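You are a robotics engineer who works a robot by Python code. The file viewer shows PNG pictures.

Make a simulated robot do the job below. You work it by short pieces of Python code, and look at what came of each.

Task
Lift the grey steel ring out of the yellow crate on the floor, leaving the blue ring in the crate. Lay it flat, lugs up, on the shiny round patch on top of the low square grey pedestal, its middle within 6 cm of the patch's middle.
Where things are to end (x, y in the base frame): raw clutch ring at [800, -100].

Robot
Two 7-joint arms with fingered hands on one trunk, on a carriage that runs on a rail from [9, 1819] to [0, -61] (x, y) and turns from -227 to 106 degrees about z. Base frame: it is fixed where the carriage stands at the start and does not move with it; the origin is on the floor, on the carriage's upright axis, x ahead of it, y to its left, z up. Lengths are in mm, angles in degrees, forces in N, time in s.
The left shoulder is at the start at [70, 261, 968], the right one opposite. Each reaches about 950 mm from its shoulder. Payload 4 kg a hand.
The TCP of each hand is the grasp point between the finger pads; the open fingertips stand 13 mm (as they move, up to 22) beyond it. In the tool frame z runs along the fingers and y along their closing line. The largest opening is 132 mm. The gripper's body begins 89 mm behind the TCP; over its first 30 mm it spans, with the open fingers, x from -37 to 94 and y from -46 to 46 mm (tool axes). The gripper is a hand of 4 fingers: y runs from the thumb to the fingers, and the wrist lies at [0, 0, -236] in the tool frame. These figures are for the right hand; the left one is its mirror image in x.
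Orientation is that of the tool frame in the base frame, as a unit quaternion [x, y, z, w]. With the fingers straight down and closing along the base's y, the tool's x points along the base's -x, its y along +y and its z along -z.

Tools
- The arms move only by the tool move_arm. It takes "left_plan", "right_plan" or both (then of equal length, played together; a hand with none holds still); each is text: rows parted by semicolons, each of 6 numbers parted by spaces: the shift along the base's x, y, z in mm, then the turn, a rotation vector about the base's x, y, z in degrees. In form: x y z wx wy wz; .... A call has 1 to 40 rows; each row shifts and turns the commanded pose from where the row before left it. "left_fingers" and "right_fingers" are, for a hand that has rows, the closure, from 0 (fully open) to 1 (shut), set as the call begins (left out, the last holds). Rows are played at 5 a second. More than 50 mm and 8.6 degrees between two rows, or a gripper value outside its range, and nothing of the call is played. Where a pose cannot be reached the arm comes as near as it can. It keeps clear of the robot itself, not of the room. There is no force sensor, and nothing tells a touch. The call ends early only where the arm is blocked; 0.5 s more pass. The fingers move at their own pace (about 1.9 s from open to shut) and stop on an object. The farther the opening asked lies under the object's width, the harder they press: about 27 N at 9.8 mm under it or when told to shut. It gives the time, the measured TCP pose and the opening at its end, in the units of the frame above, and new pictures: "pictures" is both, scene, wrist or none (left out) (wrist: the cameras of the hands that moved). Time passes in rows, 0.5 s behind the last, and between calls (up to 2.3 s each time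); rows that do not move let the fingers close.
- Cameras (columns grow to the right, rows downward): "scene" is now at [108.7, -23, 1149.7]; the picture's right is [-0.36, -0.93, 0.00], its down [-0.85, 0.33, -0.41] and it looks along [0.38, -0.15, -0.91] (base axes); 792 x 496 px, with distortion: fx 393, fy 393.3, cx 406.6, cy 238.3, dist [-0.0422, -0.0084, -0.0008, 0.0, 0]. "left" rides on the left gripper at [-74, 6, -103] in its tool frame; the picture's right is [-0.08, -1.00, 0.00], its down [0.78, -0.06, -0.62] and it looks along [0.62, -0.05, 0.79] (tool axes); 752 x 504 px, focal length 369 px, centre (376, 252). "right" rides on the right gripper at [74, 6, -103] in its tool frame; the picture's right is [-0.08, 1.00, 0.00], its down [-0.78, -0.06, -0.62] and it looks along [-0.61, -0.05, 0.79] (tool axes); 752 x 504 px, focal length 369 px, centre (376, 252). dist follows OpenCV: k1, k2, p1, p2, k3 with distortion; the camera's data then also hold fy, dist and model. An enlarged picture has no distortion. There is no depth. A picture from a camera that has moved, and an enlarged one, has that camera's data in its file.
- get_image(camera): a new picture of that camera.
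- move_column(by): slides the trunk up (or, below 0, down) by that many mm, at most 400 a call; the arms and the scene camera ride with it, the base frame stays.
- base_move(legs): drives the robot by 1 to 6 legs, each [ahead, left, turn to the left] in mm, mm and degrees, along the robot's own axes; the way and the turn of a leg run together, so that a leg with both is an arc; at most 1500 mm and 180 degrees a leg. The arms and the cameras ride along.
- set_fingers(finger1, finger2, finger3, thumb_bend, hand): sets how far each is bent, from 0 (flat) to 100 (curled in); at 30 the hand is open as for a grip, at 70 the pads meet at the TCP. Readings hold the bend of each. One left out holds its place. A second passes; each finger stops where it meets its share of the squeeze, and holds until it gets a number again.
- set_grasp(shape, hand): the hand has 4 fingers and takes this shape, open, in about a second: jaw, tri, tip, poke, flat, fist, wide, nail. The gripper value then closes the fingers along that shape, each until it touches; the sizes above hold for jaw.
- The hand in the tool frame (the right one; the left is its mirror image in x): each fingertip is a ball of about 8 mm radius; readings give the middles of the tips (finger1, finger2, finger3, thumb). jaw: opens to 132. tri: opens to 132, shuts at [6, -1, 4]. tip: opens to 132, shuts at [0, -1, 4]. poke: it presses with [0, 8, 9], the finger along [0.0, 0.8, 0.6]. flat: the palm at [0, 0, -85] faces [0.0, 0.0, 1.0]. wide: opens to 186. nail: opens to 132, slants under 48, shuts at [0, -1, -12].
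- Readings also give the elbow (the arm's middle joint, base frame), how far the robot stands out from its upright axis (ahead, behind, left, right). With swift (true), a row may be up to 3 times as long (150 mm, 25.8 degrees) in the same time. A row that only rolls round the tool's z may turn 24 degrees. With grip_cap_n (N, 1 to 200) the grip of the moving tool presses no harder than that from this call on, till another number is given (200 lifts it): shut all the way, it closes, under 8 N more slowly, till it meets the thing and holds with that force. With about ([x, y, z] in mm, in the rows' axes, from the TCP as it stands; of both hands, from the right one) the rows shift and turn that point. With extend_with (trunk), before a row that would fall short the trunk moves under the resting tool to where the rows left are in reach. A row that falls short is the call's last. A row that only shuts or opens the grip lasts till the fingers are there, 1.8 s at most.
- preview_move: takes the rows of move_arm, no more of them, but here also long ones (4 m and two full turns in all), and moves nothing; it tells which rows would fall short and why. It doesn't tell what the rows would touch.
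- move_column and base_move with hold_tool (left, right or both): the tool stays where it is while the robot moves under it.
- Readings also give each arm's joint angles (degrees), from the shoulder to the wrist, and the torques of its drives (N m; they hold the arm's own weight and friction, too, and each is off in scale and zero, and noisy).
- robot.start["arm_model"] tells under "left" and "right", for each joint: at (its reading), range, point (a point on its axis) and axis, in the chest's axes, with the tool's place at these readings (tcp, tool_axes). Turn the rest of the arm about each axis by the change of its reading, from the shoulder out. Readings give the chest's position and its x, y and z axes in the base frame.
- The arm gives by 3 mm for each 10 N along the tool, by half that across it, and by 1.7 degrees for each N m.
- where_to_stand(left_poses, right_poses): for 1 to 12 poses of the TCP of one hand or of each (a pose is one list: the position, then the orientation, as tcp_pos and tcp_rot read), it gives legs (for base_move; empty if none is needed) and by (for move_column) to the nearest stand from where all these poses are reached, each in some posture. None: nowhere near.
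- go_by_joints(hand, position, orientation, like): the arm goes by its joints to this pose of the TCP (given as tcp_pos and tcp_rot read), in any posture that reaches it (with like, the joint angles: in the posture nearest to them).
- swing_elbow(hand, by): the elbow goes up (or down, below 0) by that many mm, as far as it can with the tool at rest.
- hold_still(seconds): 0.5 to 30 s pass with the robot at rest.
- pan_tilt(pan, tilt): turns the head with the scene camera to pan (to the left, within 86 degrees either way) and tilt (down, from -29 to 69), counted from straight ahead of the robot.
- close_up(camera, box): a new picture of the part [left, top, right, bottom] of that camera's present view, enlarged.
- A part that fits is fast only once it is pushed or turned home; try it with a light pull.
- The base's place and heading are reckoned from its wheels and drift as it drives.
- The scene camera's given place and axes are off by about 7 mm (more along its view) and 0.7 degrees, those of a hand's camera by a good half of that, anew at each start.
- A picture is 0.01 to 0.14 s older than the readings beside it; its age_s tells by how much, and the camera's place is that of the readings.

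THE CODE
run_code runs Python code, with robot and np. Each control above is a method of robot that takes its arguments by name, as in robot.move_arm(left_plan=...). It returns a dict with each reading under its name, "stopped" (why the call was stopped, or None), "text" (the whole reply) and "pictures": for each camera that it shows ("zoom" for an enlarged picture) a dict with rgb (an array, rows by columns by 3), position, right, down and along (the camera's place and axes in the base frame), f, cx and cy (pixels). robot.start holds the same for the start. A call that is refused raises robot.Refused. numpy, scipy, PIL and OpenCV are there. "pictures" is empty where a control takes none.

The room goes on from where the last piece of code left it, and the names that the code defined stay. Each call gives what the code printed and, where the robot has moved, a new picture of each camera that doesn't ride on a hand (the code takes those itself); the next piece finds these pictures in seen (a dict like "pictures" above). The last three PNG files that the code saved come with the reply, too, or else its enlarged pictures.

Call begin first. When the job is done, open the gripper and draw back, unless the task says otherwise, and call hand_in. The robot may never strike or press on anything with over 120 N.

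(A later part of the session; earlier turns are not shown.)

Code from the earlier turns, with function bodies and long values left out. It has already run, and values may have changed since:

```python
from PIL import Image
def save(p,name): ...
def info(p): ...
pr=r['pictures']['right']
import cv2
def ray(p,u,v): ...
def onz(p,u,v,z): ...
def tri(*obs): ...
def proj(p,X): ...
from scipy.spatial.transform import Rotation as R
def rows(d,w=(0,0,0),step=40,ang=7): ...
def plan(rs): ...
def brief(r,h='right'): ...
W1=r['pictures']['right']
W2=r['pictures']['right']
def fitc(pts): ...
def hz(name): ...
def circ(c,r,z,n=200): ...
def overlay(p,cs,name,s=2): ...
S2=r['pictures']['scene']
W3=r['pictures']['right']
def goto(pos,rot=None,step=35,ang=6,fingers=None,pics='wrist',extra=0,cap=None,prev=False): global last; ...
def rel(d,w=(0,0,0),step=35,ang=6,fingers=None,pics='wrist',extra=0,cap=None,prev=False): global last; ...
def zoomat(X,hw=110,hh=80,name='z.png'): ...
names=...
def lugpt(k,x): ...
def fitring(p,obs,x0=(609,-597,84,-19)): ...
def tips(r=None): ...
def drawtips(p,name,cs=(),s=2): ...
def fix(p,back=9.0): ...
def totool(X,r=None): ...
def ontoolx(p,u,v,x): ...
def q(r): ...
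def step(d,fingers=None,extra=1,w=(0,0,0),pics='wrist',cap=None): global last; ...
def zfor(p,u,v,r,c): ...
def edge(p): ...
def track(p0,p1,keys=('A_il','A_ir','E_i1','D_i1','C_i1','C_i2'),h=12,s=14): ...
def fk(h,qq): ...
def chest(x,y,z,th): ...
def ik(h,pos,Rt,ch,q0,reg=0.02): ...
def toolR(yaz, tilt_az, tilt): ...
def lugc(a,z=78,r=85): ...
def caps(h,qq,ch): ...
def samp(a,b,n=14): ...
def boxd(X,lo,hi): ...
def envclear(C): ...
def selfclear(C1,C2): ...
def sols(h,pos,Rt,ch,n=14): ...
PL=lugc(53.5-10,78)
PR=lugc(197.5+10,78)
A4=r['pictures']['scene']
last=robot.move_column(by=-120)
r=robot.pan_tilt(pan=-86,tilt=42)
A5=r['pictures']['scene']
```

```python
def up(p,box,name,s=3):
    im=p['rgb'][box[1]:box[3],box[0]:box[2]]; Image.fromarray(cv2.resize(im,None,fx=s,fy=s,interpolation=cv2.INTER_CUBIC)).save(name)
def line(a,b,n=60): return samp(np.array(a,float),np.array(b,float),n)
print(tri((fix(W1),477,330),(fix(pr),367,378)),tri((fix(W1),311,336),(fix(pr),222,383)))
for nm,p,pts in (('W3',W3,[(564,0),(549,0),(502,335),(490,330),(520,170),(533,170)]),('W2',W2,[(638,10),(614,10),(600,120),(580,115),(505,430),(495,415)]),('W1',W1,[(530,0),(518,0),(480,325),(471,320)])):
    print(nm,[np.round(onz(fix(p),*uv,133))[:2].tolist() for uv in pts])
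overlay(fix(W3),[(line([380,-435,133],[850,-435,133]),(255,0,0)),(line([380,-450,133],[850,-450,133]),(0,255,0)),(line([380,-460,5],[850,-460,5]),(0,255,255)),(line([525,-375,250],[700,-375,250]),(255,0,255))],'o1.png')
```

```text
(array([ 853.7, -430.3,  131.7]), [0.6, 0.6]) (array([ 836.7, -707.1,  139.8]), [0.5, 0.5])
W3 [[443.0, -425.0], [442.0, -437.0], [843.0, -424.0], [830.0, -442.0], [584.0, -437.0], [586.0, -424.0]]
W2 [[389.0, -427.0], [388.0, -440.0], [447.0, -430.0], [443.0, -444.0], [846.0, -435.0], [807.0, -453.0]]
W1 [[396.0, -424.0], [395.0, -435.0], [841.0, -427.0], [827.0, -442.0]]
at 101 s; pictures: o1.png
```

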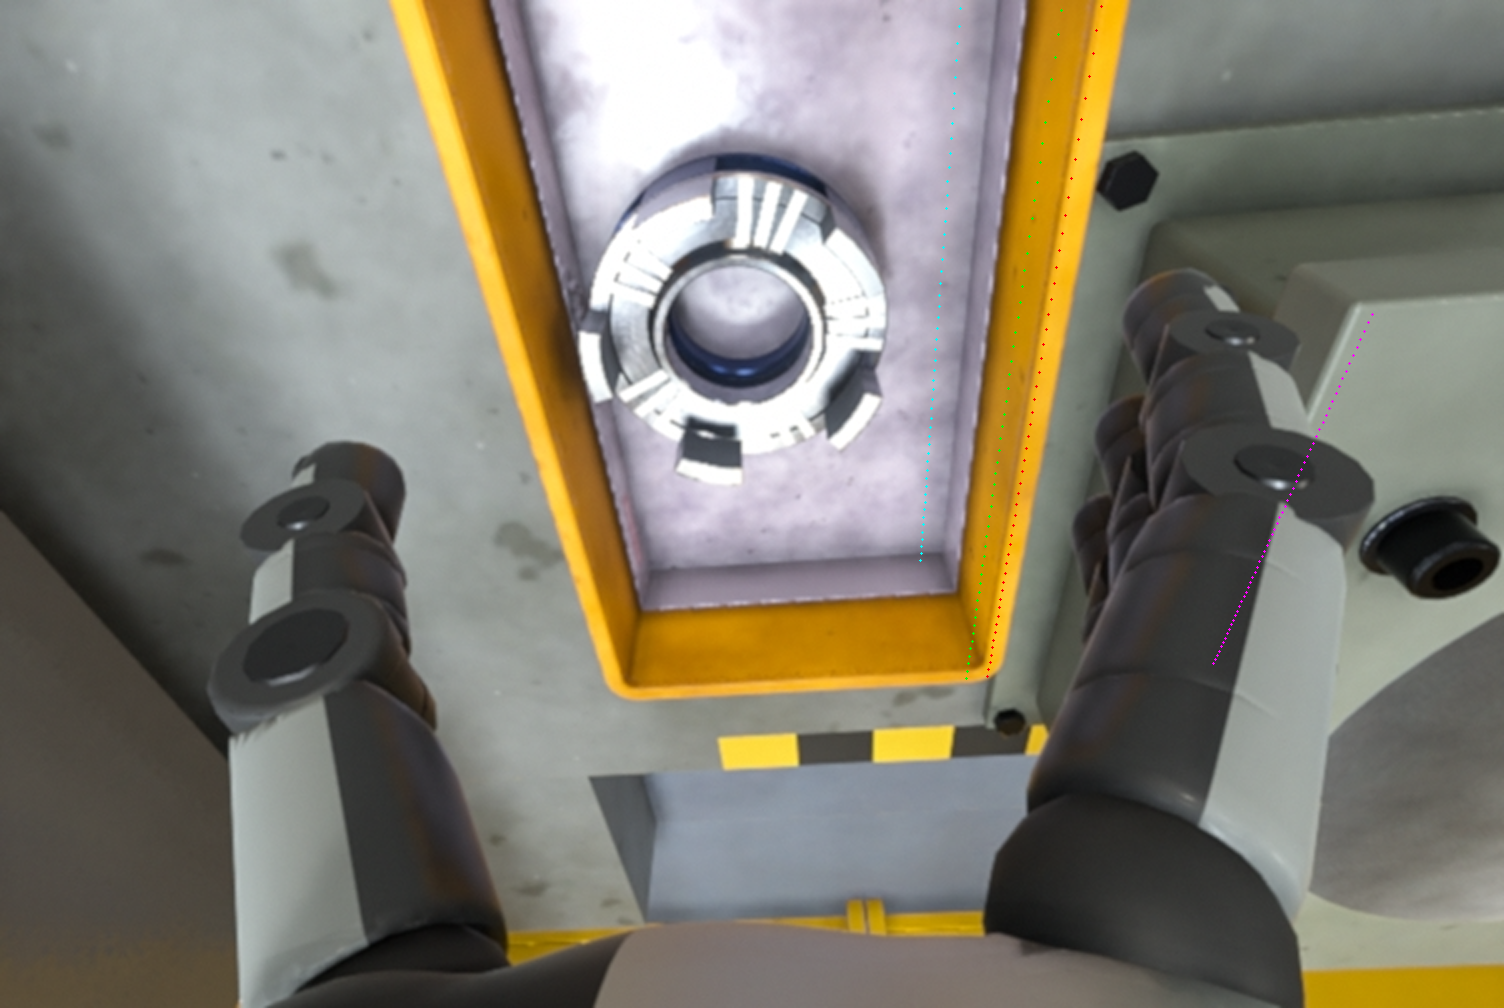

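```python
OBS={'ped':([520,-380,0],[1080,175,252]),'bolt':([610,-340,0],[660,-290,275]),'crateL':([370,-442,0],[870,-422,135]),'crateR':([370,-715,0],[870,-697,135]),'crateN':([362,-715,0],[392,-425,135])}
def allclear(C): return sorted((round(float(boxd(samp(a,b),*bx).min()-r)),n,o) for n,a,b,r in C for o,bx in OBS.items())[:3]
def handpts(pos,Rt,op=16):
    P_=[(x,y,-89) for x in(-38,38) for y in(-46,46)]+[(x,41+op/2+12,-41) for x in(-33,33)]+[(x,24+op*0.8+10,-12) for x in(-33,33)]
    return np.array(pos)+Rt.apply(np.array(P_,float))
for th,tl,al,tr,ar in ((-46,28,-40,25,-15),(-49,27,-33,27,-18),(-50,25,-36,28,-18),(-48,28,-33,26,-18)):
    ch=chest(0,-57,528,th); RL=toolR(48.5,al,tl); RR=toolR(22.5,ar,tr)
    qL,eL,ptsL=ik('left',PL,RL.as_matrix(),ch,np.array([74,8,-101,30,-106,46,-52.]),0.01)
    qR,eR,ptsR=ik('right',PR,RR.as_matrix(),ch,np.array([72,4,-103,51,72,-45,-11.]),0.01)
    print(th,tl,al,tr,ar); print(' L',np.round(qL),round(eL,1),np.round(ptsL[3]),allclear(caps('left',qL,ch)),'maxy',handpts(PL,RL).max(0).round())
    print(' R',np.round(qR),round(eR,1),np.round(ptsR[3]),allclear(caps('right',qR,ch)),selfclear(caps('left',qL,ch),caps('right',qR,ch)))
```

```text
-46 28 -40 25 -15
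 L [  74.    8. -101.   30. -106.   46.  -52.] 0.0 [ 498. -169.  419.] [(24, 'hand', 'crateL'), (27, 'fore', 'bolt'), (31, 'fore', 'ped')] maxy [ 710. -452.  175.]
 R [  72.    4. -103.   51.   72.  -45.  -11.] 0.0 [ 111. -538.  406.] [(39, 'hand', 'crateR'), (47, 'cam', 'crateN'), (50, 'hand', 'crateN')] (74, 'hand', 'wrist')
-49 27 -33 27 -18
 L [  75.   11. -103.   34. -107.   50.  -47.] 0.0 [ 509. -181.  426.] [(30, 'hand', 'crateL'), (39, 'fore', 'bolt'), (44, 'fore', 'ped')] maxy [ 709. -456.  177.]
 R [  71.   -1. -104.   47.   71.  -43.  -12.] 0.0 [ 108. -519.  402.] [(41, 'hand', 'crateR'), (44, 'cam', 'crateN'), (46, 'hand', 'crateN')] (66, 'hand', 'wrist')
-50 25 -36 28 -18
 L [  75.   13. -102.   34. -105.   50.  -50.] 0.0 [ 516. -179.  426.] [(31, 'hand', 'crateL'), (36, 'fore', 'bolt'), (43, 'fore', 'ped')] maxy [ 710. -456.  177.]
 R [  71.   -3. -104.   46.   71.  -42.  -13.] 0.0 [ 106. -514.  400.] [(41, 'hand', 'crateR'), (43, 'cam', 'crateN'), (45, 'hand', 'crateN')] (78, 'wrist', 'wrist')
-48 28 -33 26 -18
 L [  75.    9. -103.   33. -108.   49.  -47.] 0.0 [ 503. -180.  425.] [(29, 'hand', 'crateL'), (38, 'fore', 'bolt'), (42, 'fore', 'ped')] maxy [ 709. -455.  177.]
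 R [  72.    0. -103.   48.   72.  -44.  -12.] 0.0 [ 111. -524.  404.] [(41, 'hand', 'crateR'), (46, 'cam', 'crateN'), (48, 'hand', 'crateN')] (61, 'hand', 'wrist')
at 101 s; pictures: none, as the robot has not moved
```

```python
TH=-50; chG=chest(0,-57,528,TH); RL=toolR(48.5,-36,25); RR=toolR(22.5,-18,28)
qL,eL,_=ik('left',PL,RL.as_matrix(),chG,np.array([74,8,-101,30,-106,46,-52.]),0.01)
qR,eR,_=ik('right',PR,RR.as_matrix(),chG,np.array([72,4,-103,51,72,-45,-11.]),0.01)
def curch(): return np.array(last['chest position']),np.array(last['chest axes']).T
def tonow(Pw,Rw):
    c,Rc=curch(); M=Rc@chG[1].T
    return c+M@(np.array(Pw)-chG[0]), R.from_matrix(M@Rw.as_matrix())
last=robot.move_column(by=150)
last=robot.pan_tilt(pan=0,tilt=38)
Pn,Rn=tonow(PL+[0,0,30],RL); print(Pn,last['chest position'])
try:
    last=robot.go_by_joints(hand='left',position=Pn.tolist(),orientation=Rn.as_quat().tolist(),like=qL.tolist()); brief(last,'left')
except robot.Refused as e: print('refused',e)
```

```text
[791.15355884 162.74227317 561.1       ] [0.5, -41.3, 981.1]
t 110.2 stopped None
  left tcp_pos [791.7, 162.8, 562.5]
  left tcp_rot [-0.075, 0.974, 0.036, 0.213]
  left width 132.0
  left bend [30.0, 30.0, 30.0, 30.0]
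  left joint angles [78.6, 15.1, -104.4, 39.0, -102.4, 52.0, -48.2]
  left joint torques [26.93, 0.7, 6.11, -2.47, 0.39, -0.54, -0.03]
  left elbow [426.7, 291.8, 899.4]
  chest [1.0, -41.2, 981.9] [-0.6, -39.1, 0.5]
at 110 s; pictures: scene
```

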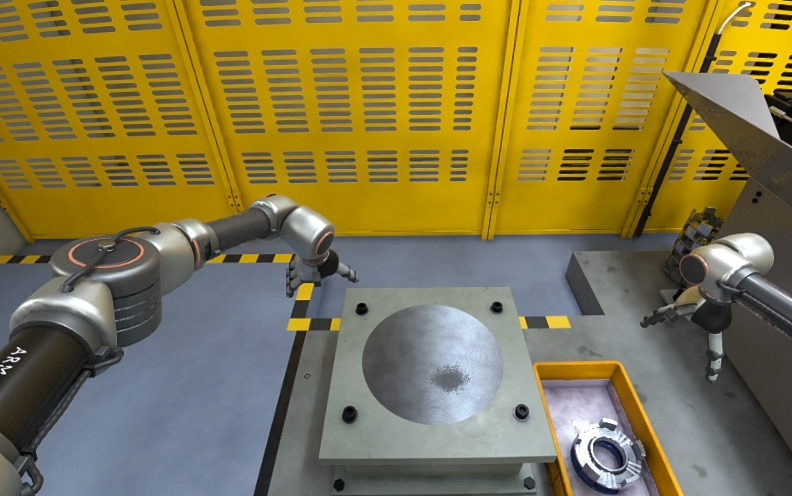

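```python
last=robot.move_arm(left_plan=plan([[0]*6]*8),right_plan=plan([[0]*6]*8),left_fingers=0.76,right_fingers=0.76)
print(last['left_width'],last['left_fingertips'],last['right_width'],last['right_fingertips'])
Pn,Rn=tonow(PR+[0,0,30],RR); print(Pn)
try:
    last=robot.go_by_joints(hand='right',position=Pn.tolist(),orientation=Rn.as_quat().tolist(),like=qR.tolist()); brief(last); brief(last,'left')
except robot.Refused as e: print('refused',e)
save(robot.get_image(camera='right')['pictures']['right'],'r.png'); save(robot.get_image(camera='left')['pictures']['left'],'l.png')
```

```text
33.2 [[-22.7, 23.5, 4.8], [0.3, 23.8, 4.5], [22.8, 23.9, 4.4], [-0.2, -25.8, 2.8]] 31.9 [[23.5, 22.8, 4.9], [0.1, 23.1, 5.6], [-22.8, 23.3, 5.0], [-0.1, -25.3, 3.0]]
[779.45227723  -5.06359475 561.9       ]
t 116.3 stopped None
  right tcp_pos [779.3, -3.5, 562.2]
  right tcp_rot [0.147, 0.959, 0.158, 0.183]
  right width 31.9
  right bend [61.0, 61.0, 61.0, 60.0]
  right joint angles [72.0, -0.3, -98.9, 50.6, 67.2, -46.7, -11.2]
  right joint torques [24.08, -2.07, 5.94, 0.72, -0.99, 0.54, 0.03]
  right elbow [426.6, -265.5, 867.8]
  chest [0.6, -41.3, 982.8] [-0.6, -39.1, 0.5]
t 116.3 stopped None
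  left tcp_pos [790.6, 163.6, 560.8]
  left tcp_rot [-0.075, 0.974, 0.035, 0.212]
  left width 33.2
  left bend [60.0, 60.0, 60.0, 60.0]
  left joint angles [78.5, 14.9, -104.5, 38.8, -102.4, 51.9, -48.1]
  left joint torques [27.21, 1.83, 6.63, -1.95, 0.31, -0.55, 0.03]
  left elbow [425.0, 289.3, 901.9]
  chest [0.6, -41.3, 982.8] [-0.6, -39.1, 0.5]
at 116 s; pictures: scene, r.png, l.png
```

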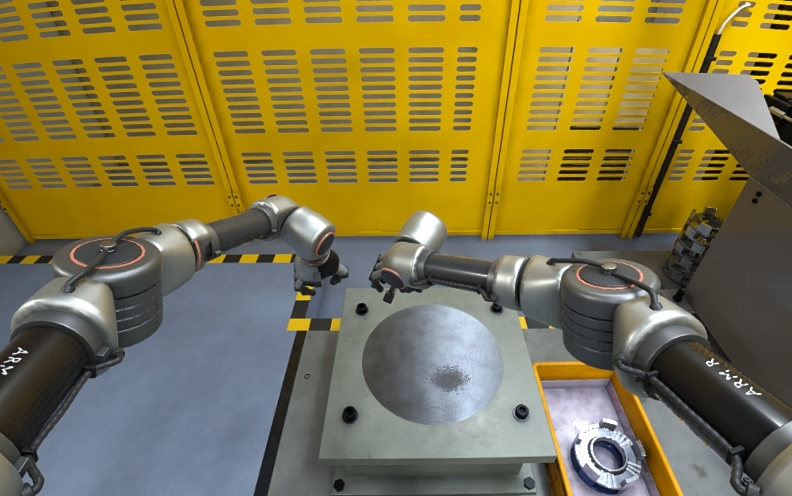

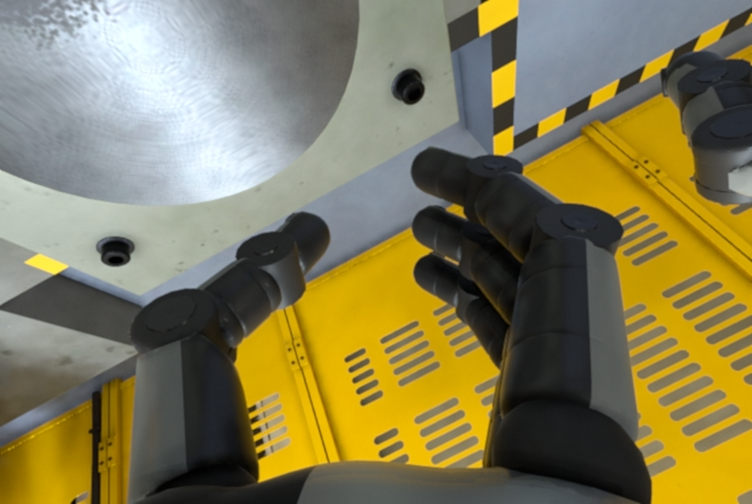

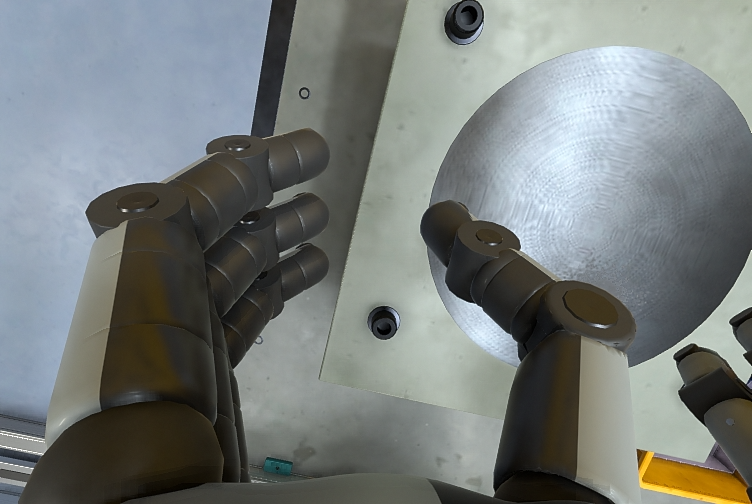

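```python
PS=robot.get_image(camera='scene')['pictures']['scene']; PRc=robot.get_image(camera='right')['pictures']['right']; PLc=robot.get_image(camera='left')['pictures']['left']
print('far-left corner',tri((PS,346,288),(fix(PRc),459,123)),'far-right corner',tri((PS,511,287),(fix(PRc),138,297)),'near-left',tri((PS,319,459),(PLc,320,378)))
for z in (245,250,255):
    print(z,'R',fitc([onz(fix(PRc),u,v,z) for u,v in [(359,20),(338,110),(270,180),(150,206),(0,176)]]),'L',fitc([onz(PLc,u,v,z) for u,v in [(620,46),(500,89),(430,200),(450,310),(680,338)]]),'S',fitc([onz(PS,u,v,z) for u,v in [(362,363),(503,365),(432,304),(432,424)]]))
last=robot.base_move(legs=[[0,-16,0],[0,0,-50.5]]); brief(last); brief(last,'left')
last=robot.pan_tilt(pan=5,tilt=48)
```

```text
far-left corner (array([1071.2,  165.7,  266.5]), [0.9, 0.9]) far-right corner (array([1090.4, -393. ,  247.2]), [5.3, 5.3]) near-left (array([532.2, 173. , 248.4]), [8.3, 8.3])
245 R (array([ 804. , -106.3]), 205.6) L (array([804.1, -97.9]), 197.8) S (array([ 821.3, -111. ]), 200.8)
250 R (array([ 802.3, -104.9]), 203.0) L (array([804.2, -94.9]), 195.6) S (array([ 817.8, -110.6]), 199.8)
255 R (array([ 800.5, -103.5]), 200.4) L (array([804.4, -91.8]), 193.3) S (array([ 814.2, -110.3]), 198.7)
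t 119.4 stopped None
  right tcp_pos [526.4, -632.7, 562.4]
  right tcp_rot [0.54, 0.806, 0.067, 0.232]
  right width 31.9
  right bend [61.0, 61.0, 61.0, 60.0]
  right joint angles [71.9, -0.2, -98.8, 50.8, 67.1, -46.6, -11.1]
  right joint torques [25.02, -2.53, 5.42, -0.02, -1.04, 0.42, 0.12]
  right elbow [97.4, -528.7, 864.0]
  chest [-1.0, -55.5, 983.3] [-0.1, -55.1, -49.9]
t 119.4 stopped None
  left tcp_pos [661.8, -534.6, 560.9]
  left tcp_rot [0.344, 0.914, -0.058, 0.208]
  left width 33.2
  left bend [60.0, 60.0, 60.0, 60.0]
  left joint angles [78.6, 14.9, -104.5, 38.8, -102.4, 51.9, -48.0]
  left joint torques [26.81, 1.45, 6.26, -1.98, 0.48, -0.67, -0.09]
  left elbow [527.6, -172.0, 903.1]
  chest [-1.0, -55.5, 983.3] [-0.1, -55.1, -49.9]
at 120 s; pictures: scene
```

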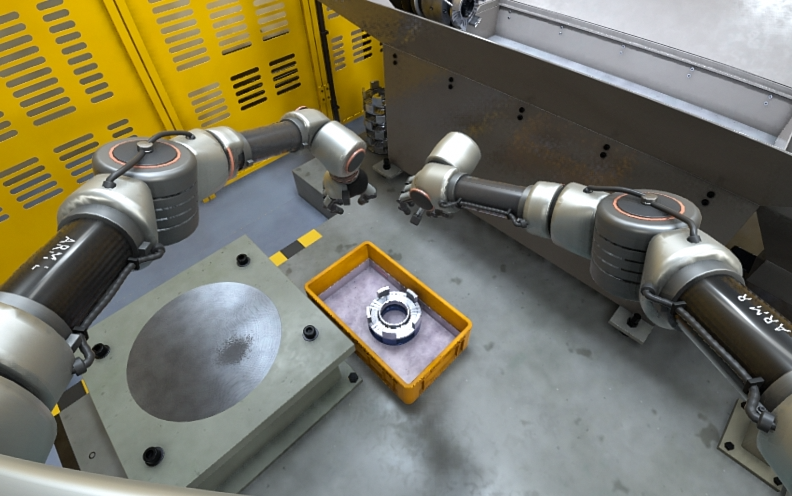

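```python
last=robot.move_column(by=-200); print(last['stopped'],last['chest position'])
if not last['stopped']:
    last=robot.move_column(by=-100); brief(last); brief(last,'left')
def pics():
    return [robot.get_image(camera=c)['pictures'][c] for c in('left','right')]
last=robot.pan_tilt(pan=5,tilt=38)
Lp,Rp=pics(); save(Lp,'l.png'); save(Rp,'r.png')
```

```text
None [0.3, -56.5, 785.1]
t 125.4 stopped None
  right tcp_pos [525.6, -632.7, 261.4]
  right tcp_rot [0.541, 0.806, 0.066, 0.232]
  right width 31.9
  right bend [61.0, 61.0, 61.0, 60.0]
  right joint angles [71.8, -0.4, -99.0, 50.4, 67.2, -46.4, -11.2]
  right joint torques [24.43, -2.92, 5.25, 0.15, -0.94, 0.57, -0.02]
  right elbow [99.1, -525.5, 565.2]
  chest [0.6, -57.4, 684.8] [-0.1, -55.2, -49.9]
t 125.4 stopped None
  left tcp_pos [661.8, -534.6, 261.1]
  left tcp_rot [0.346, 0.914, -0.058, 0.205]
  left width 33.2
  left bend [60.0, 60.0, 60.0, 60.0]
  left joint angles [78.5, 14.7, -105.0, 38.3, -101.8, 51.5, -48.2]
  left joint torques [26.77, 0.8, 6.75, -2.84, 0.4, -0.66, -0.15]
  left elbow [526.4, -176.2, 603.0]
  chest [0.6, -57.4, 684.8] [-0.1, -55.2, -49.9]
at 127 s; pictures: scene, l.png, r.png
```

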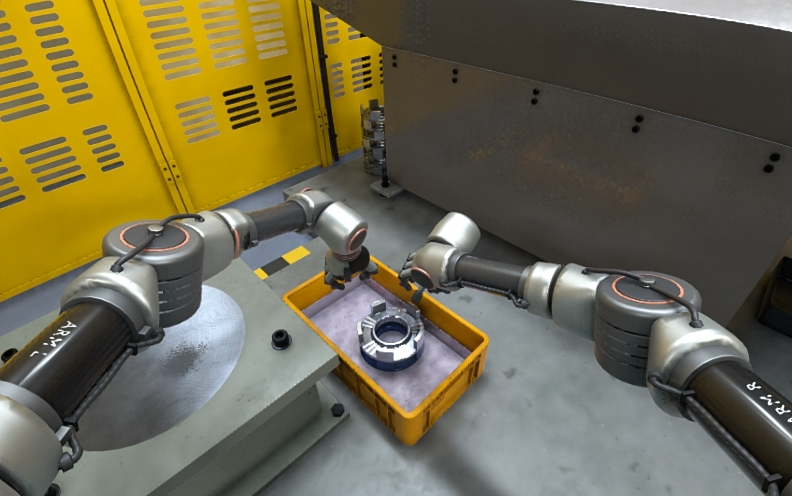

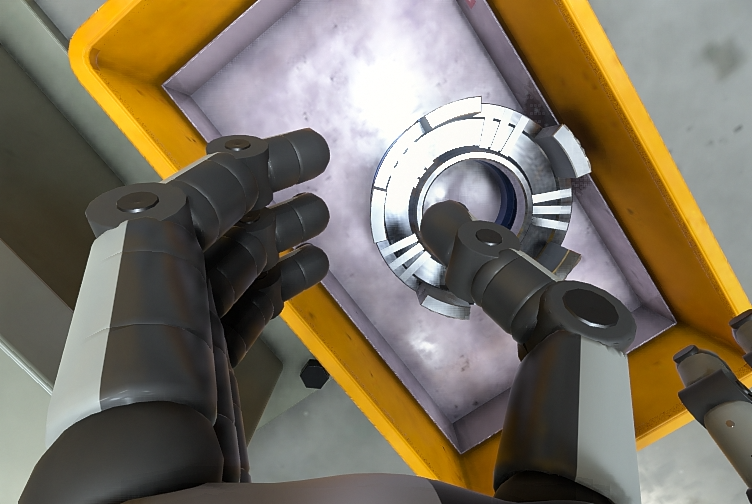

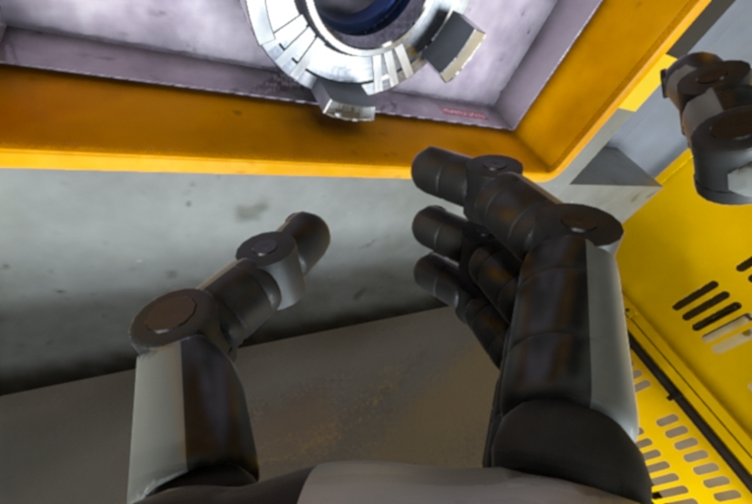

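```python
last=robot.move_column(by=-60); print(last['stopped'],last['chest position'])
if not last['stopped']:
    last=robot.move_column(by=-50); brief(last); brief(last,'left')
def clr():
    ch=curch(); CL=caps('left',np.array(last['left_joint angles']),ch); CR=caps('right',np.array(last['right_joint angles']),ch)
    print('clear L',allclear(CL),'R',allclear(CR),selfclear(CL,CR))
clr()
Lp,Rp=pics(); L7,R7=Lp,Rp; LL7=dict(last)
def tipsH(h,r=None):
    r=r or last
    return np.array(r[h+'_tcp_pos'])+R.from_quat(r[h+'_tcp_rot']).apply(np.array(r[h+'_fingertips']))
def show(p,h,name,X=(600,-594,93.5,-18.5),s=2):
    im=cv2.resize(p['rgb'],None,fx=s,fy=s,interpolation=cv2.INTER_CUBIC)
    for hh in ('left','right'):
      for T in tipsH(hh):
        d=(T-np.array(p['position']))@np.array(p['along'])
        if d>20:
            u,v=proj(p,T)[0]; cv2.circle(im,(int(u*s),int(v*s)),int(s*p['f']*8/d),(255,0,0),1)
    for k in names:
        u,v=proj(p,lugpt(k,X))[0]; cv2.circle(im,(int(u*s),int(v*s)),3,(0,255,0),-1)
    Image.fromarray(im).save(name)
show(Lp,'left','l.png'); show(fix(Rp),'right','r.png')
save(robot.close_up(camera='scene',box=[250,170,510,400])['pictures']['zoom'],'s.png')
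```

```text
None [1.0, -56.5, 623.0]
t 129.0 stopped None
  right tcp_pos [524.9, -634.1, 152.6]
  right tcp_rot [0.541, 0.806, 0.065, 0.232]
  right width 31.9
  right bend [61.0, 61.0, 61.0, 60.0]
  right joint angles [71.8, -0.2, -98.7, 50.8, 66.9, -46.8, -11.1]
  right joint torques [24.75, -2.54, 5.74, 0.48, -0.96, 0.56, 0.01]
  right elbow [97.1, -532.1, 452.4]
  chest [0.0, -56.4, 573.4] [-0.1, -55.2, -49.9]
t 129.0 stopped None
  left tcp_pos [662.0, -534.6, 151.2]
  left tcp_rot [0.345, 0.913, -0.058, 0.207]
  left width 33.2
  left bend [60.0, 60.0, 60.0, 60.0]
  left joint angles [78.6, 15.0, -104.7, 38.8, -102.1, 51.8, -48.1]
  left joint torques [26.84, 1.18, 6.39, -2.57, 0.47, -0.66, -0.11]
  left elbow [524.8, -171.8, 493.1]
  chest [0.0, -56.4, 573.4] [-0.1, -55.2, -49.9]
clear L [(74, 'hand', 'ped'), (85, 'hand', 'crateL'), (98, 'wrist', 'ped')] R [(86, 'cam', 'crateN'), (91, 'hand', 'crateR'), (94, 'hand', 'crateN')] (81, 'wrist', 'wrist')
at 129 s; pictures: scene, l.png, r.png, s.png
```

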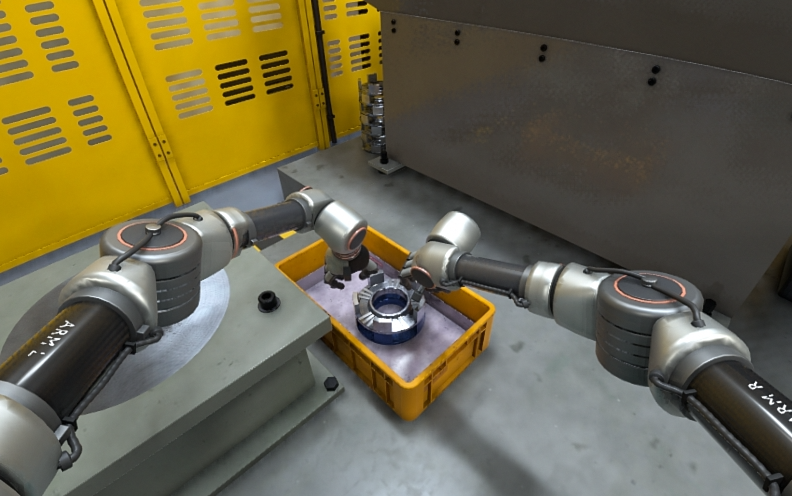

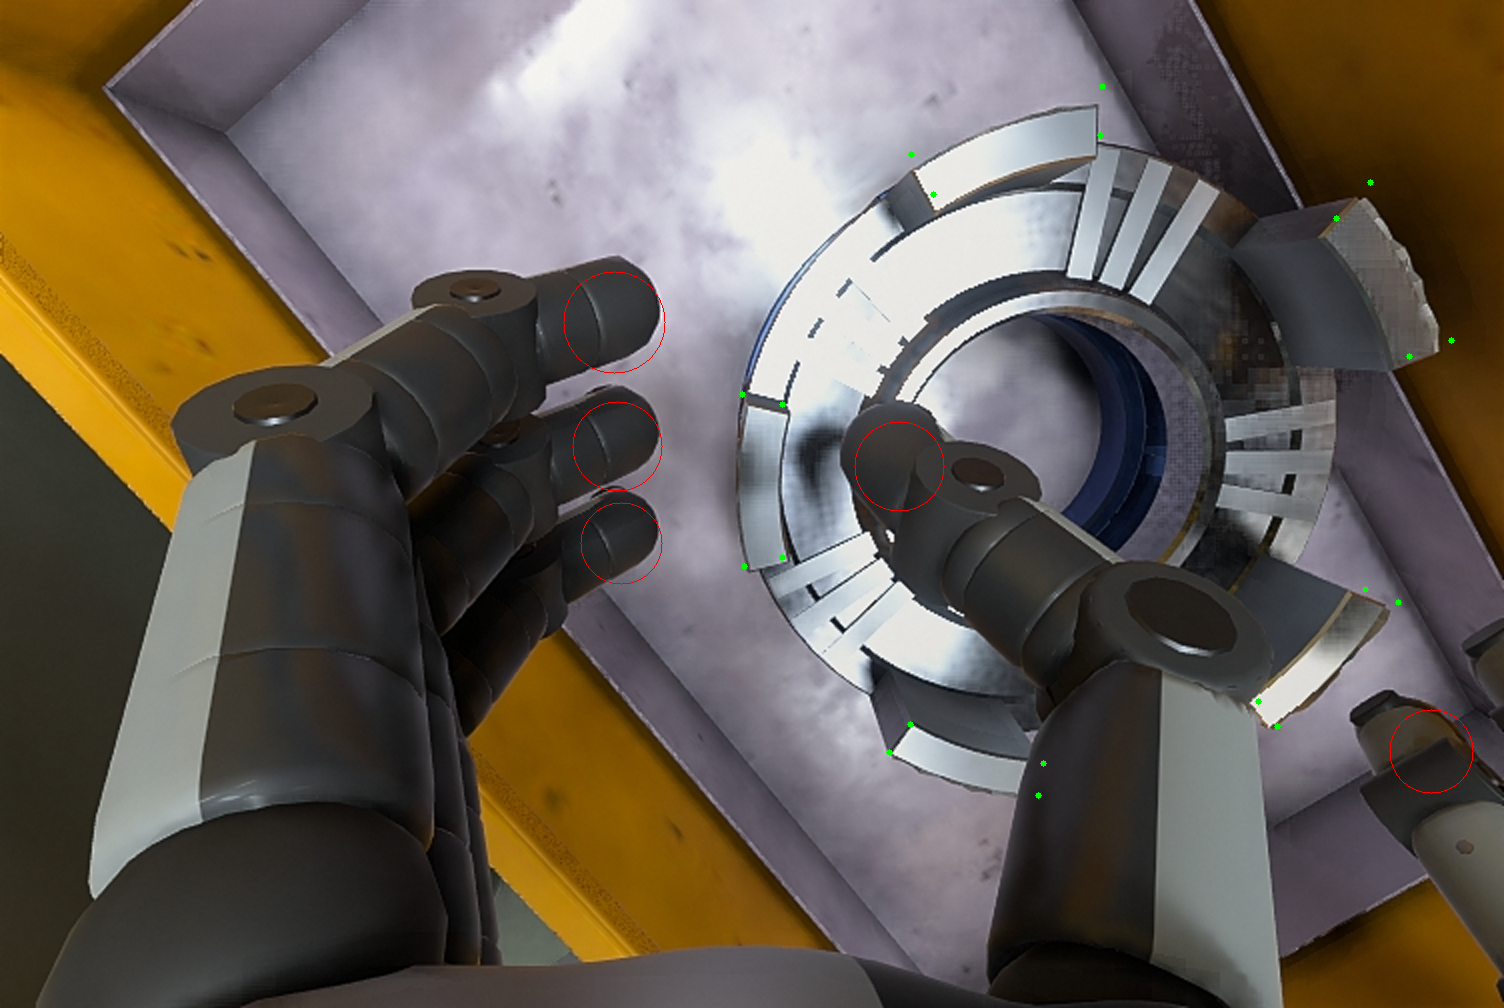

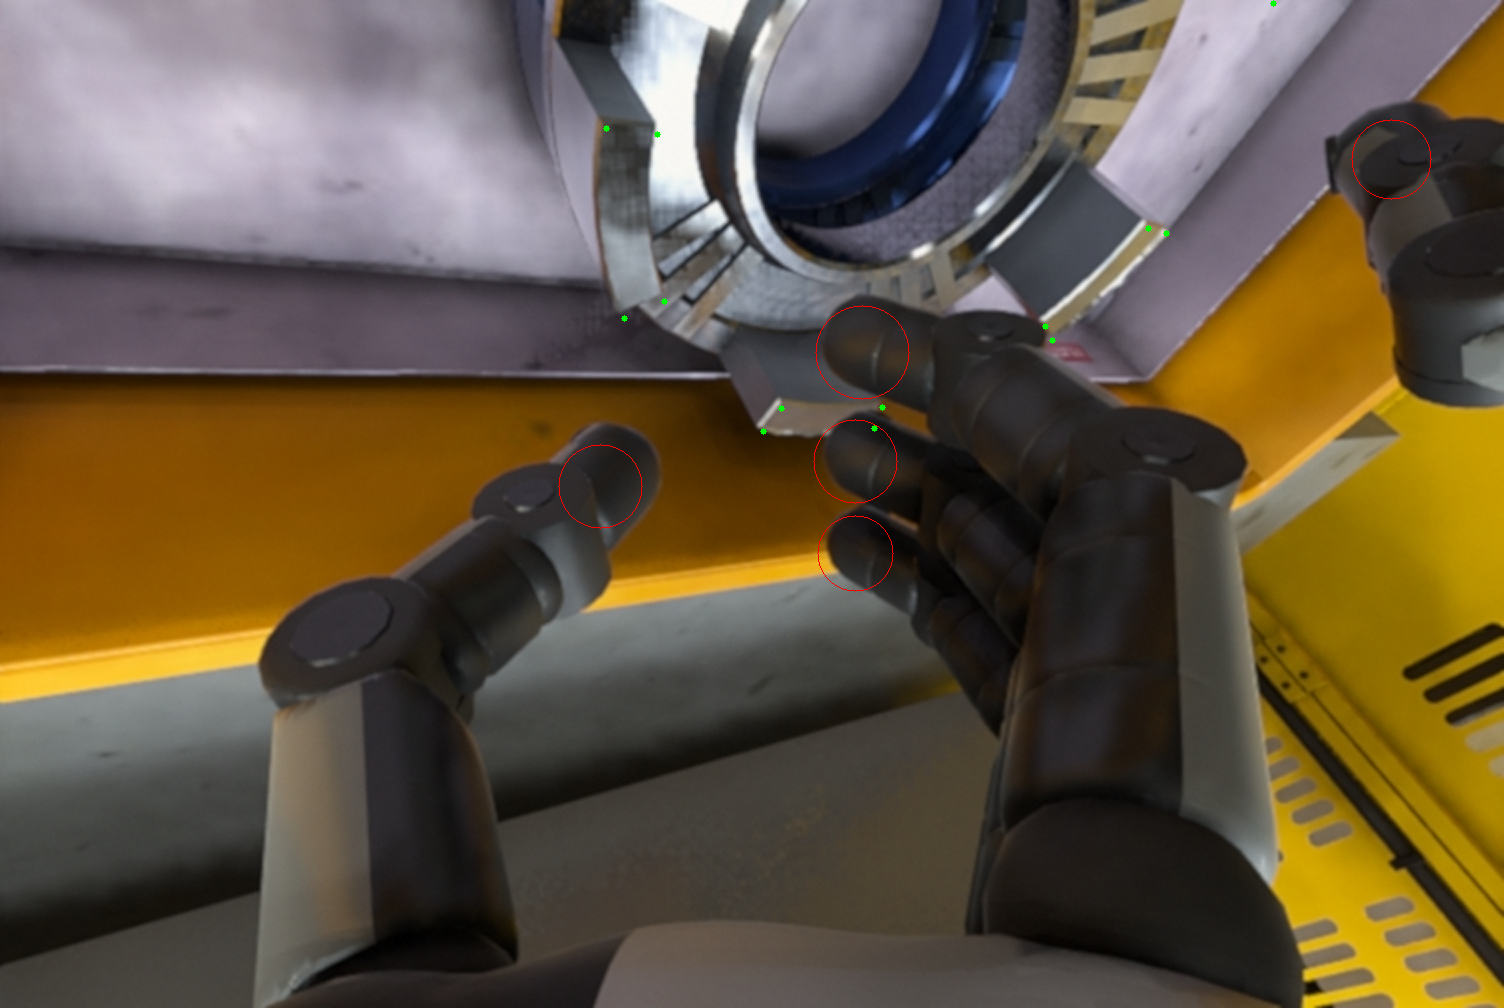

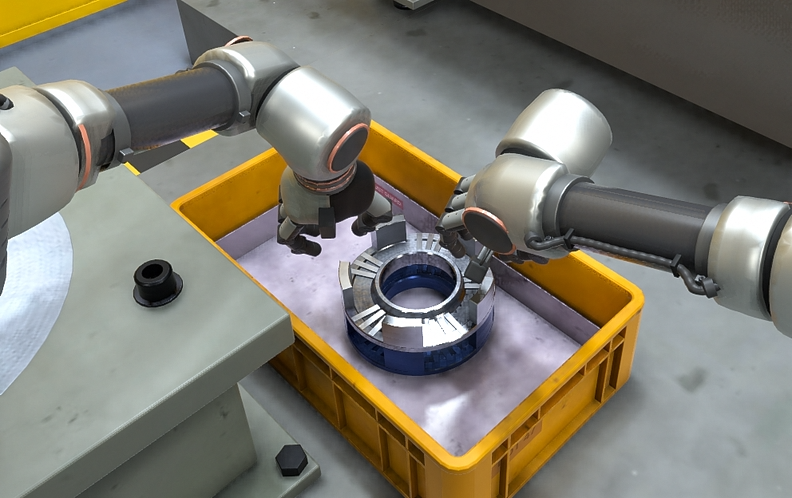

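```python
h2=lambda d:{k:(u/2,v/2) for k,(u,v) in d.items()}
oL=h2({'A_or':(914,171),'A_ir':(935,211),'A_ol':(1098,106),'A_il':(1096,157),'B_ol':(748,403),'B_il':(790,413),'B_or':(748,571),'B_ir':(789,563),'C_o2':(890,755),'C_i2':(912,727),'D_o2':(1270,728),'D_i2':(1251,702),'D_o1':(1388,605),'D_i1':(1352,591),'E_o1':(1439,351),'E_i1':(1394,371),'E_o2':(1365,198),'E_i2':(1323,237)})
oR=h2({'D_o2':(599,122),'D_i2':(653,124),'D_o1':(617,310),'D_i1':(660,291),'E_o1':(759,428),'E_i1':(777,399),'A_il':(1041,320),'A_ir':(1146,221),'A_or':(1166,229)})
def fixL(p):
    q_=dict(p); q_['position']=np.array(p['position'])+1.8*np.array(p['down']); return q_
print('L raw',fitring(L7,oL,(600,-594,93,-18.5)),'L fix',fitring(fixL(L7),oL,(600,-594,93,-18.5)))
print('R',fitring(fix(R7),oR,(600,-594,93,-18.5)))
def polar(T,X):
    d=T[:,:2]-np.array(X[:2]); a=(np.degrees(np.arctan2(d[:,1],d[:,0]))-X[3])%360
    return np.round(np.c_[np.linalg.norm(d,axis=1),(a+36)%72-36,T[:,2]-X[2]],1)
for h in ('left','right'): print(h,'r, angle from lug centre, z from lug top\n',polar(tipsH(h),(600,-594,93.5,-18.5)))
```

```text
L raw (array([ 596.8, -593.4,   88.9,  -18.5]), 1.03) L fix (array([ 595.4, -592.4,   89.3,  -18.5]), 1.03)
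R (array([ 598.9, -593. ,   91.9,  -18.4]), 0.95)
left r, angle from lug centre, z from lug top
 [[113.  -20.1  63.7]
 [109.9  -9.4  54.4]
 [110.4   1.3  45. ]
 [ 60.5 -13.2  54.3]]
right r, angle from lug centre, z from lug top
 [[ 60.5  -7.5  56.2]
 [ 61.8  13.1  62.3]
 [ 69.5  30.8  69.9]
 [107.8  10.7  47.5]]
at 129 s; pictures: none, as the robot has not moved
```

```python
def fixL(p):
    q_=dict(p); q_['position']=np.array(p['position'])+1.8*np.array(p['down'])-3.5*np.array(p['along']); return q_
def q2(r=None):
    r=r or last
    print('stopped',r['stopped'],'chest',r['chest position'])
    for h in('left','right'): print(' ',h,r[h+'_tcp_pos'],r[h+'_tcp_rot'],r[h+'_width'],r[h+'_bend'],r[h+'_joint torques'])
def both(dl,dr,n=1,extra=2,fl=None,fr=None,wl=(0,0,0),wr=(0,0,0)):
    global last
    mk=lambda d,w: plan([list(np.array(d,float)/n)+list(np.array(w,float)/n)]*n+[[0]*6]*extra)
    kw=dict(left_plan=mk(dl,wl),right_plan=mk(dr,wr),pictures='wrist')
    if fl is not None: kw['left_fingers']=fl
    if fr is not None: kw['right_fingers']=fr
    last=robot.move_arm(**kw); q2(); return last['pictures']['left'],last['pictures']['right']
both([-3,0.5,0],[-1,1,0],extra=3,fl=0.8,fr=0.8)
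last=robot.move_column(by=-35); q2(); clr()
L8,R8=pics(); LL8=dict(last)
XL=fitring(fixL(L7),oL,(600,-594,93,-18.5))[0]; XR=fitring(fix(R7),oR,(600,-594,93,-18.5))[0]; print(XL,XR)
show(fixL(L8),'left','l.png',XL); show(fix(R8),'right','r.png',XR)
print(polar(tipsH('left'),XL)); print(polar(tipsH('right'),XR))
```

```text
stopped None chest [-0.1, -56.4, 573.3]
  left [658.3, -534.6, 153.2] [0.345, 0.913, -0.058, 0.207] 26.3 [63.0, 63.0, 63.0, 62.0] [26.88, 1.42, 6.16, -2.5, 0.39, -0.61, -0.04]
  right [526.0, -631.8, 151.9] [0.541, 0.806, 0.065, 0.232] 26.9 [62.0, 62.0, 63.0, 61.0] [24.64, -2.64, 5.95, 0.37, -0.98, 0.45, 0.04]
stopped None chest [-0.4, -56.0, 540.4]
  left [658.7, -534.8, 116.9] [0.345, 0.913, -0.058, 0.207] 26.2 [63.0, 63.0, 63.0, 62.0] [26.75, 1.2, 5.93, -2.12, 0.33, -0.68, -0.03]
  right [524.5, -631.9, 117.8] [0.541, 0.806, 0.065, 0.232] 26.8 [62.0, 62.0, 62.0, 62.0] [24.44, -2.4, 5.58, 0.47, -1.08, 0.54, 0.08]
clear L [(55, 'hand', 'crateL'), (64, 'hand', 'ped'), (69, 'fore', 'bolt')] R [(60, 'cam', 'crateN'), (64, 'hand', 'crateR'), (67, 'hand', 'crateN')] (79, 'wrist', 'wrist')
[ 596.  -592.9   92.7  -18.5] [ 598.9 -593.    91.9  -18.4]
[[110.1 -21.2  30.5]
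 [105.8 -10.5  20.2]
 [106.3   0.5  10.6]
 [ 64.5 -14.6  20.7]]
[[ 62.5  -8.2  22. ]
 [ 62.7  11.6  29. ]
 [ 69.4  30.1  35.9]
 [104.   10.5  15.4]]
at 131 s; pictures: scene, l.png, r.png
```

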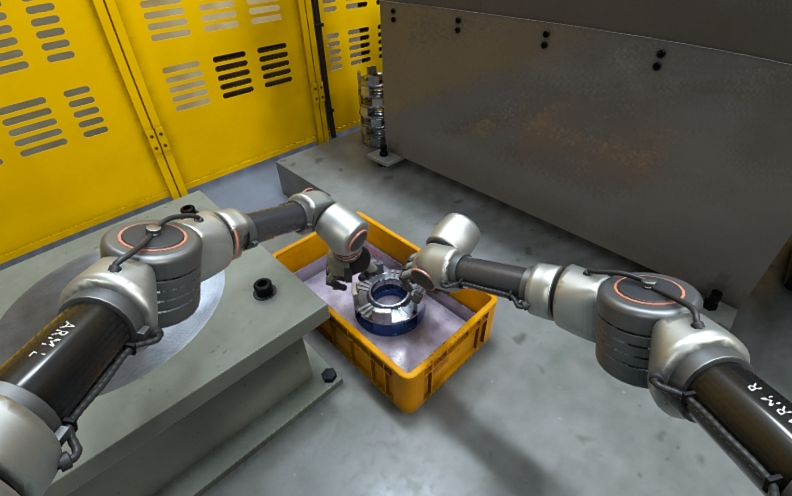

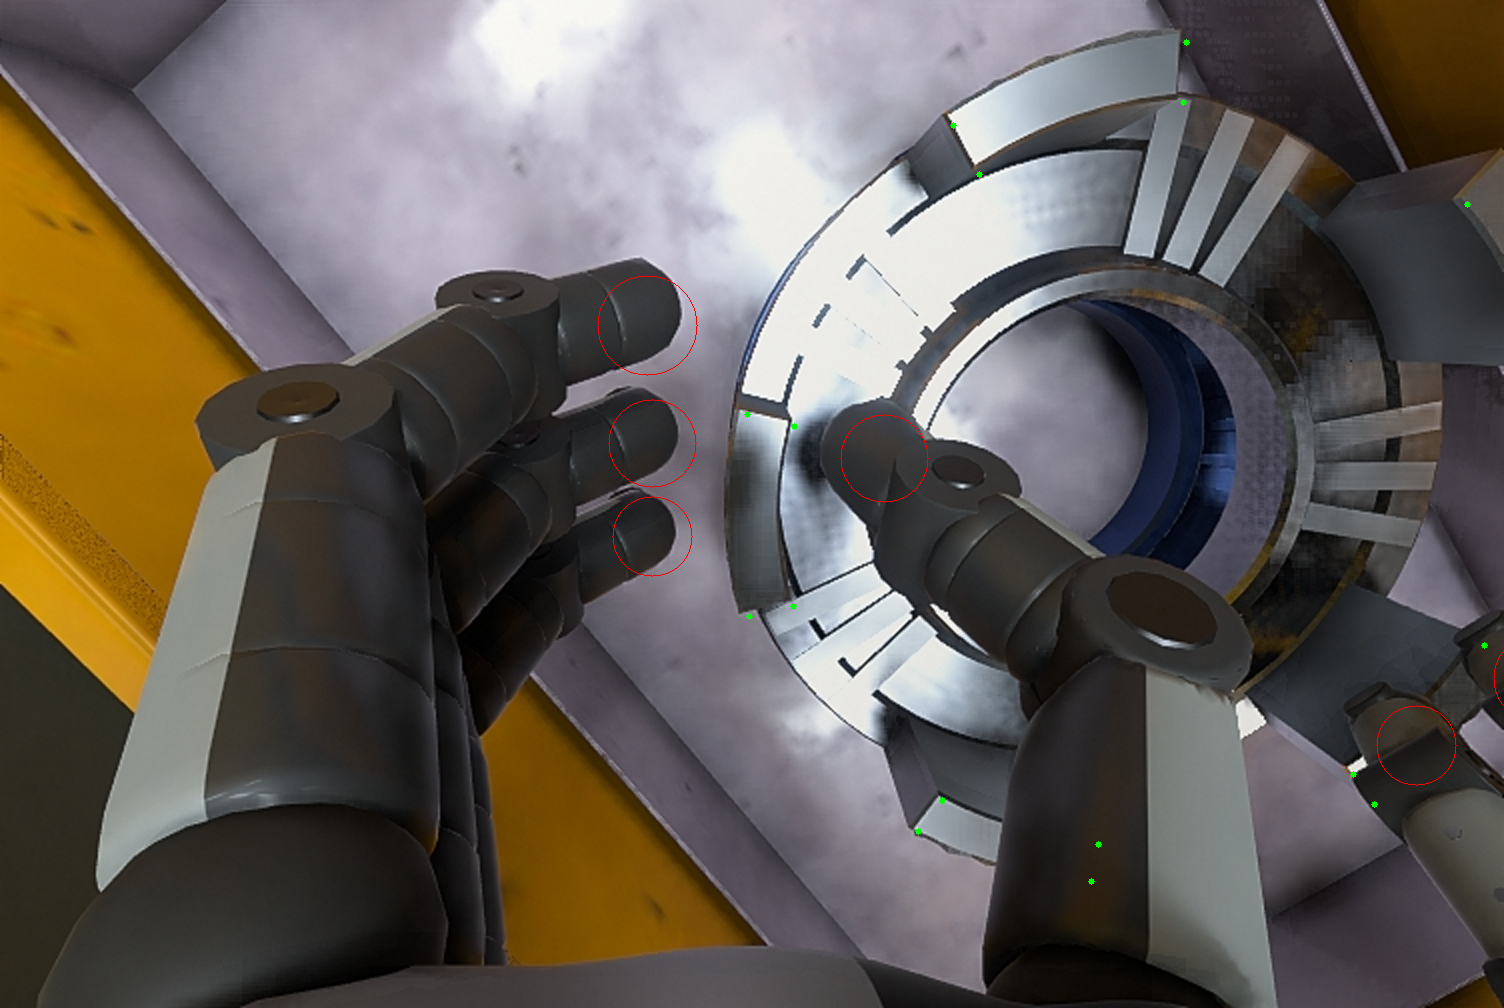

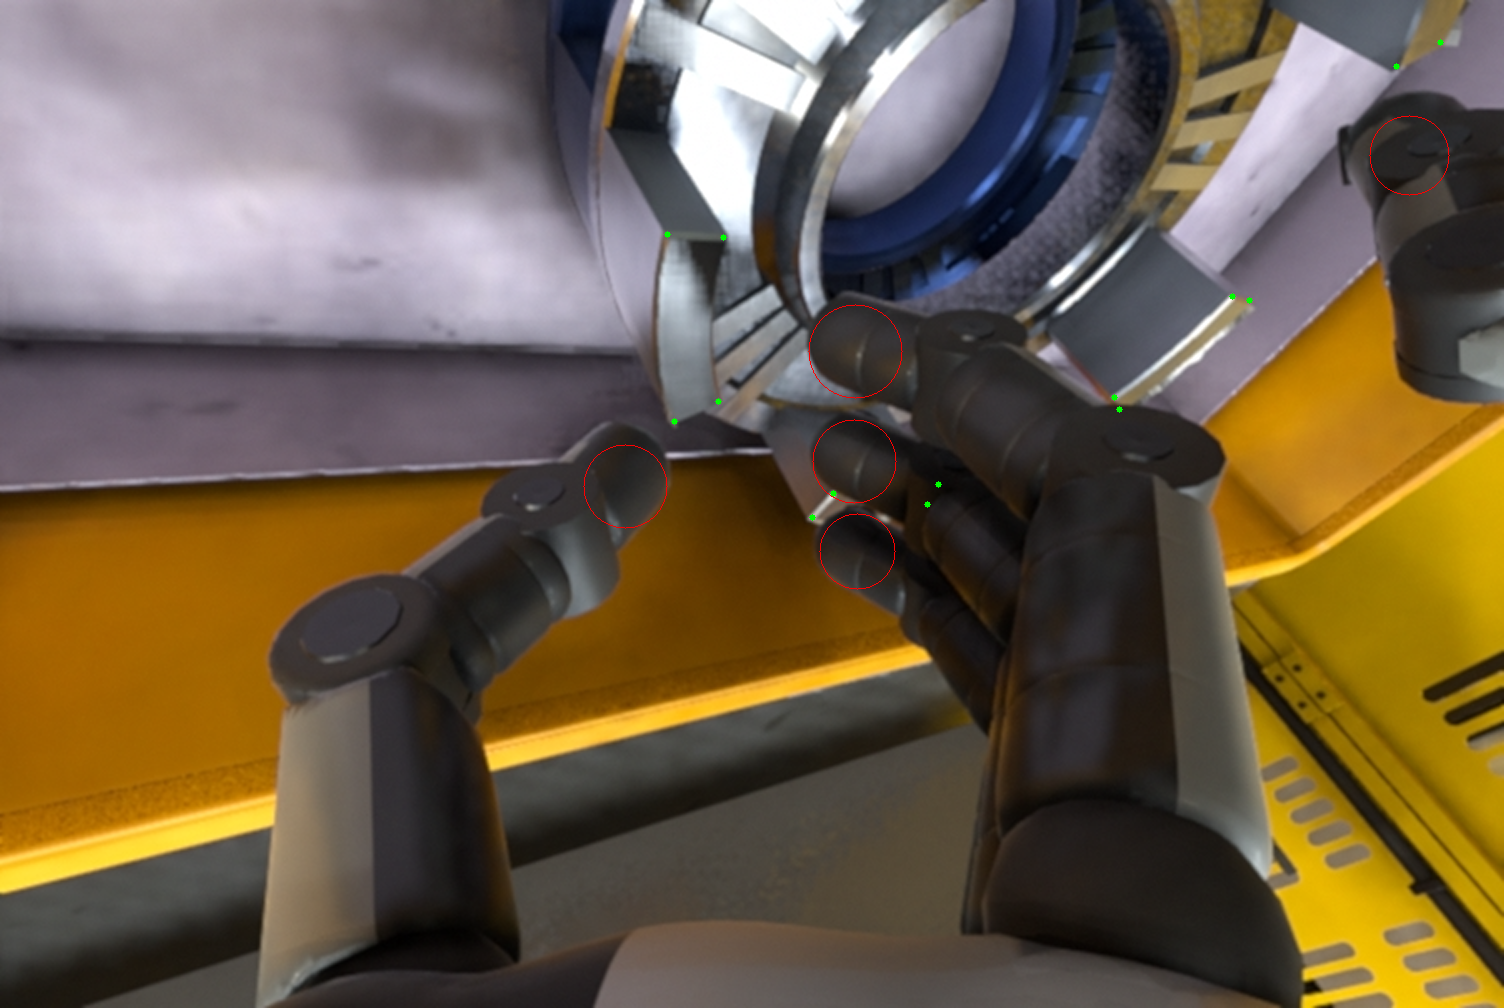

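```python
both([-1.2,1.4,0],[-2,0.8,0])
last=robot.move_column(by=-13); q2()
L9,R9=both([0,0,-12],[0,0,-16],n=4); clr()
print(polar(tipsH('left'),XL)); print(polar(tipsH('right'),XR))
show(fixL(L9),'left','l.png',XL); show(fix(R9),'right','r.png',XR)
save(robot.close_up(camera='scene',box=[270,190,470,370])['pictures']['zoom'],'s.png')
```

```text
stopped None chest [-0.5, -56.0, 540.4]
  left [658.0, -532.2, 115.7] [0.345, 0.914, -0.058, 0.207] 26.2 [63.0, 63.0, 63.0, 62.0] [26.64, 1.23, 6.91, -2.8, 0.4, -0.58, -0.08]
  right [523.2, -631.2, 116.8] [0.542, 0.805, 0.065, 0.232] 26.8 [62.0, 62.0, 62.0, 62.0] [24.12, -2.62, 5.97, 0.06, -0.86, 0.52, 0.03]
stopped None chest [0.3, -56.6, 527.9]
  left [658.3, -531.8, 102.7] [0.346, 0.913, -0.059, 0.207] 26.2 [63.0, 63.0, 63.0, 62.0] [26.12, 1.11, 6.45, -2.38, 0.37, -0.68, -0.02]
  right [523.6, -629.9, 103.3] [0.541, 0.805, 0.066, 0.232] 26.8 [62.0, 62.0, 62.0, 62.0] [23.9, -2.79, 6.16, 0.52, -1.05, 0.43, 0.02]
stopped None chest [0.3, -56.6, 527.9]
  left [659.0, -532.3, 90.3] [0.346, 0.913, -0.058, 0.207] 26.2 [63.0, 63.0, 63.0, 62.0] [27.27, 2.14, 5.87, -1.62, 0.26, -0.66, 0.0]
  right [522.6, -630.2, 88.0] [0.541, 0.806, 0.065, 0.232] 26.8 [62.0, 62.0, 62.0, 62.0] [24.66, -2.05, 5.56, 0.53, -1.01, 0.51, 0.06]
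clear L [(37, 'hand', 'crateL'), (48, 'fore', 'bolt'), (55, 'fore', 'ped')] R [(45, 'cam', 'crateN'), (49, 'hand', 'crateN'), (49, 'hand', 'crateR')] (80, 'hand', 'wrist')
[[111.7 -20.2   3.9]
 [107.8  -9.7  -6.4]
 [108.5   1.1 -16. ]
 [ 66.3 -13.1  -5.9]]
[[ 64.1  -9.9  -7.8]
 [ 63.6   9.4  -0.8]
 [ 69.5  28.    6.1]
 [104.9   9.2 -14.4]]
at 134 s; pictures: scene, l.png, r.png, s.png
```

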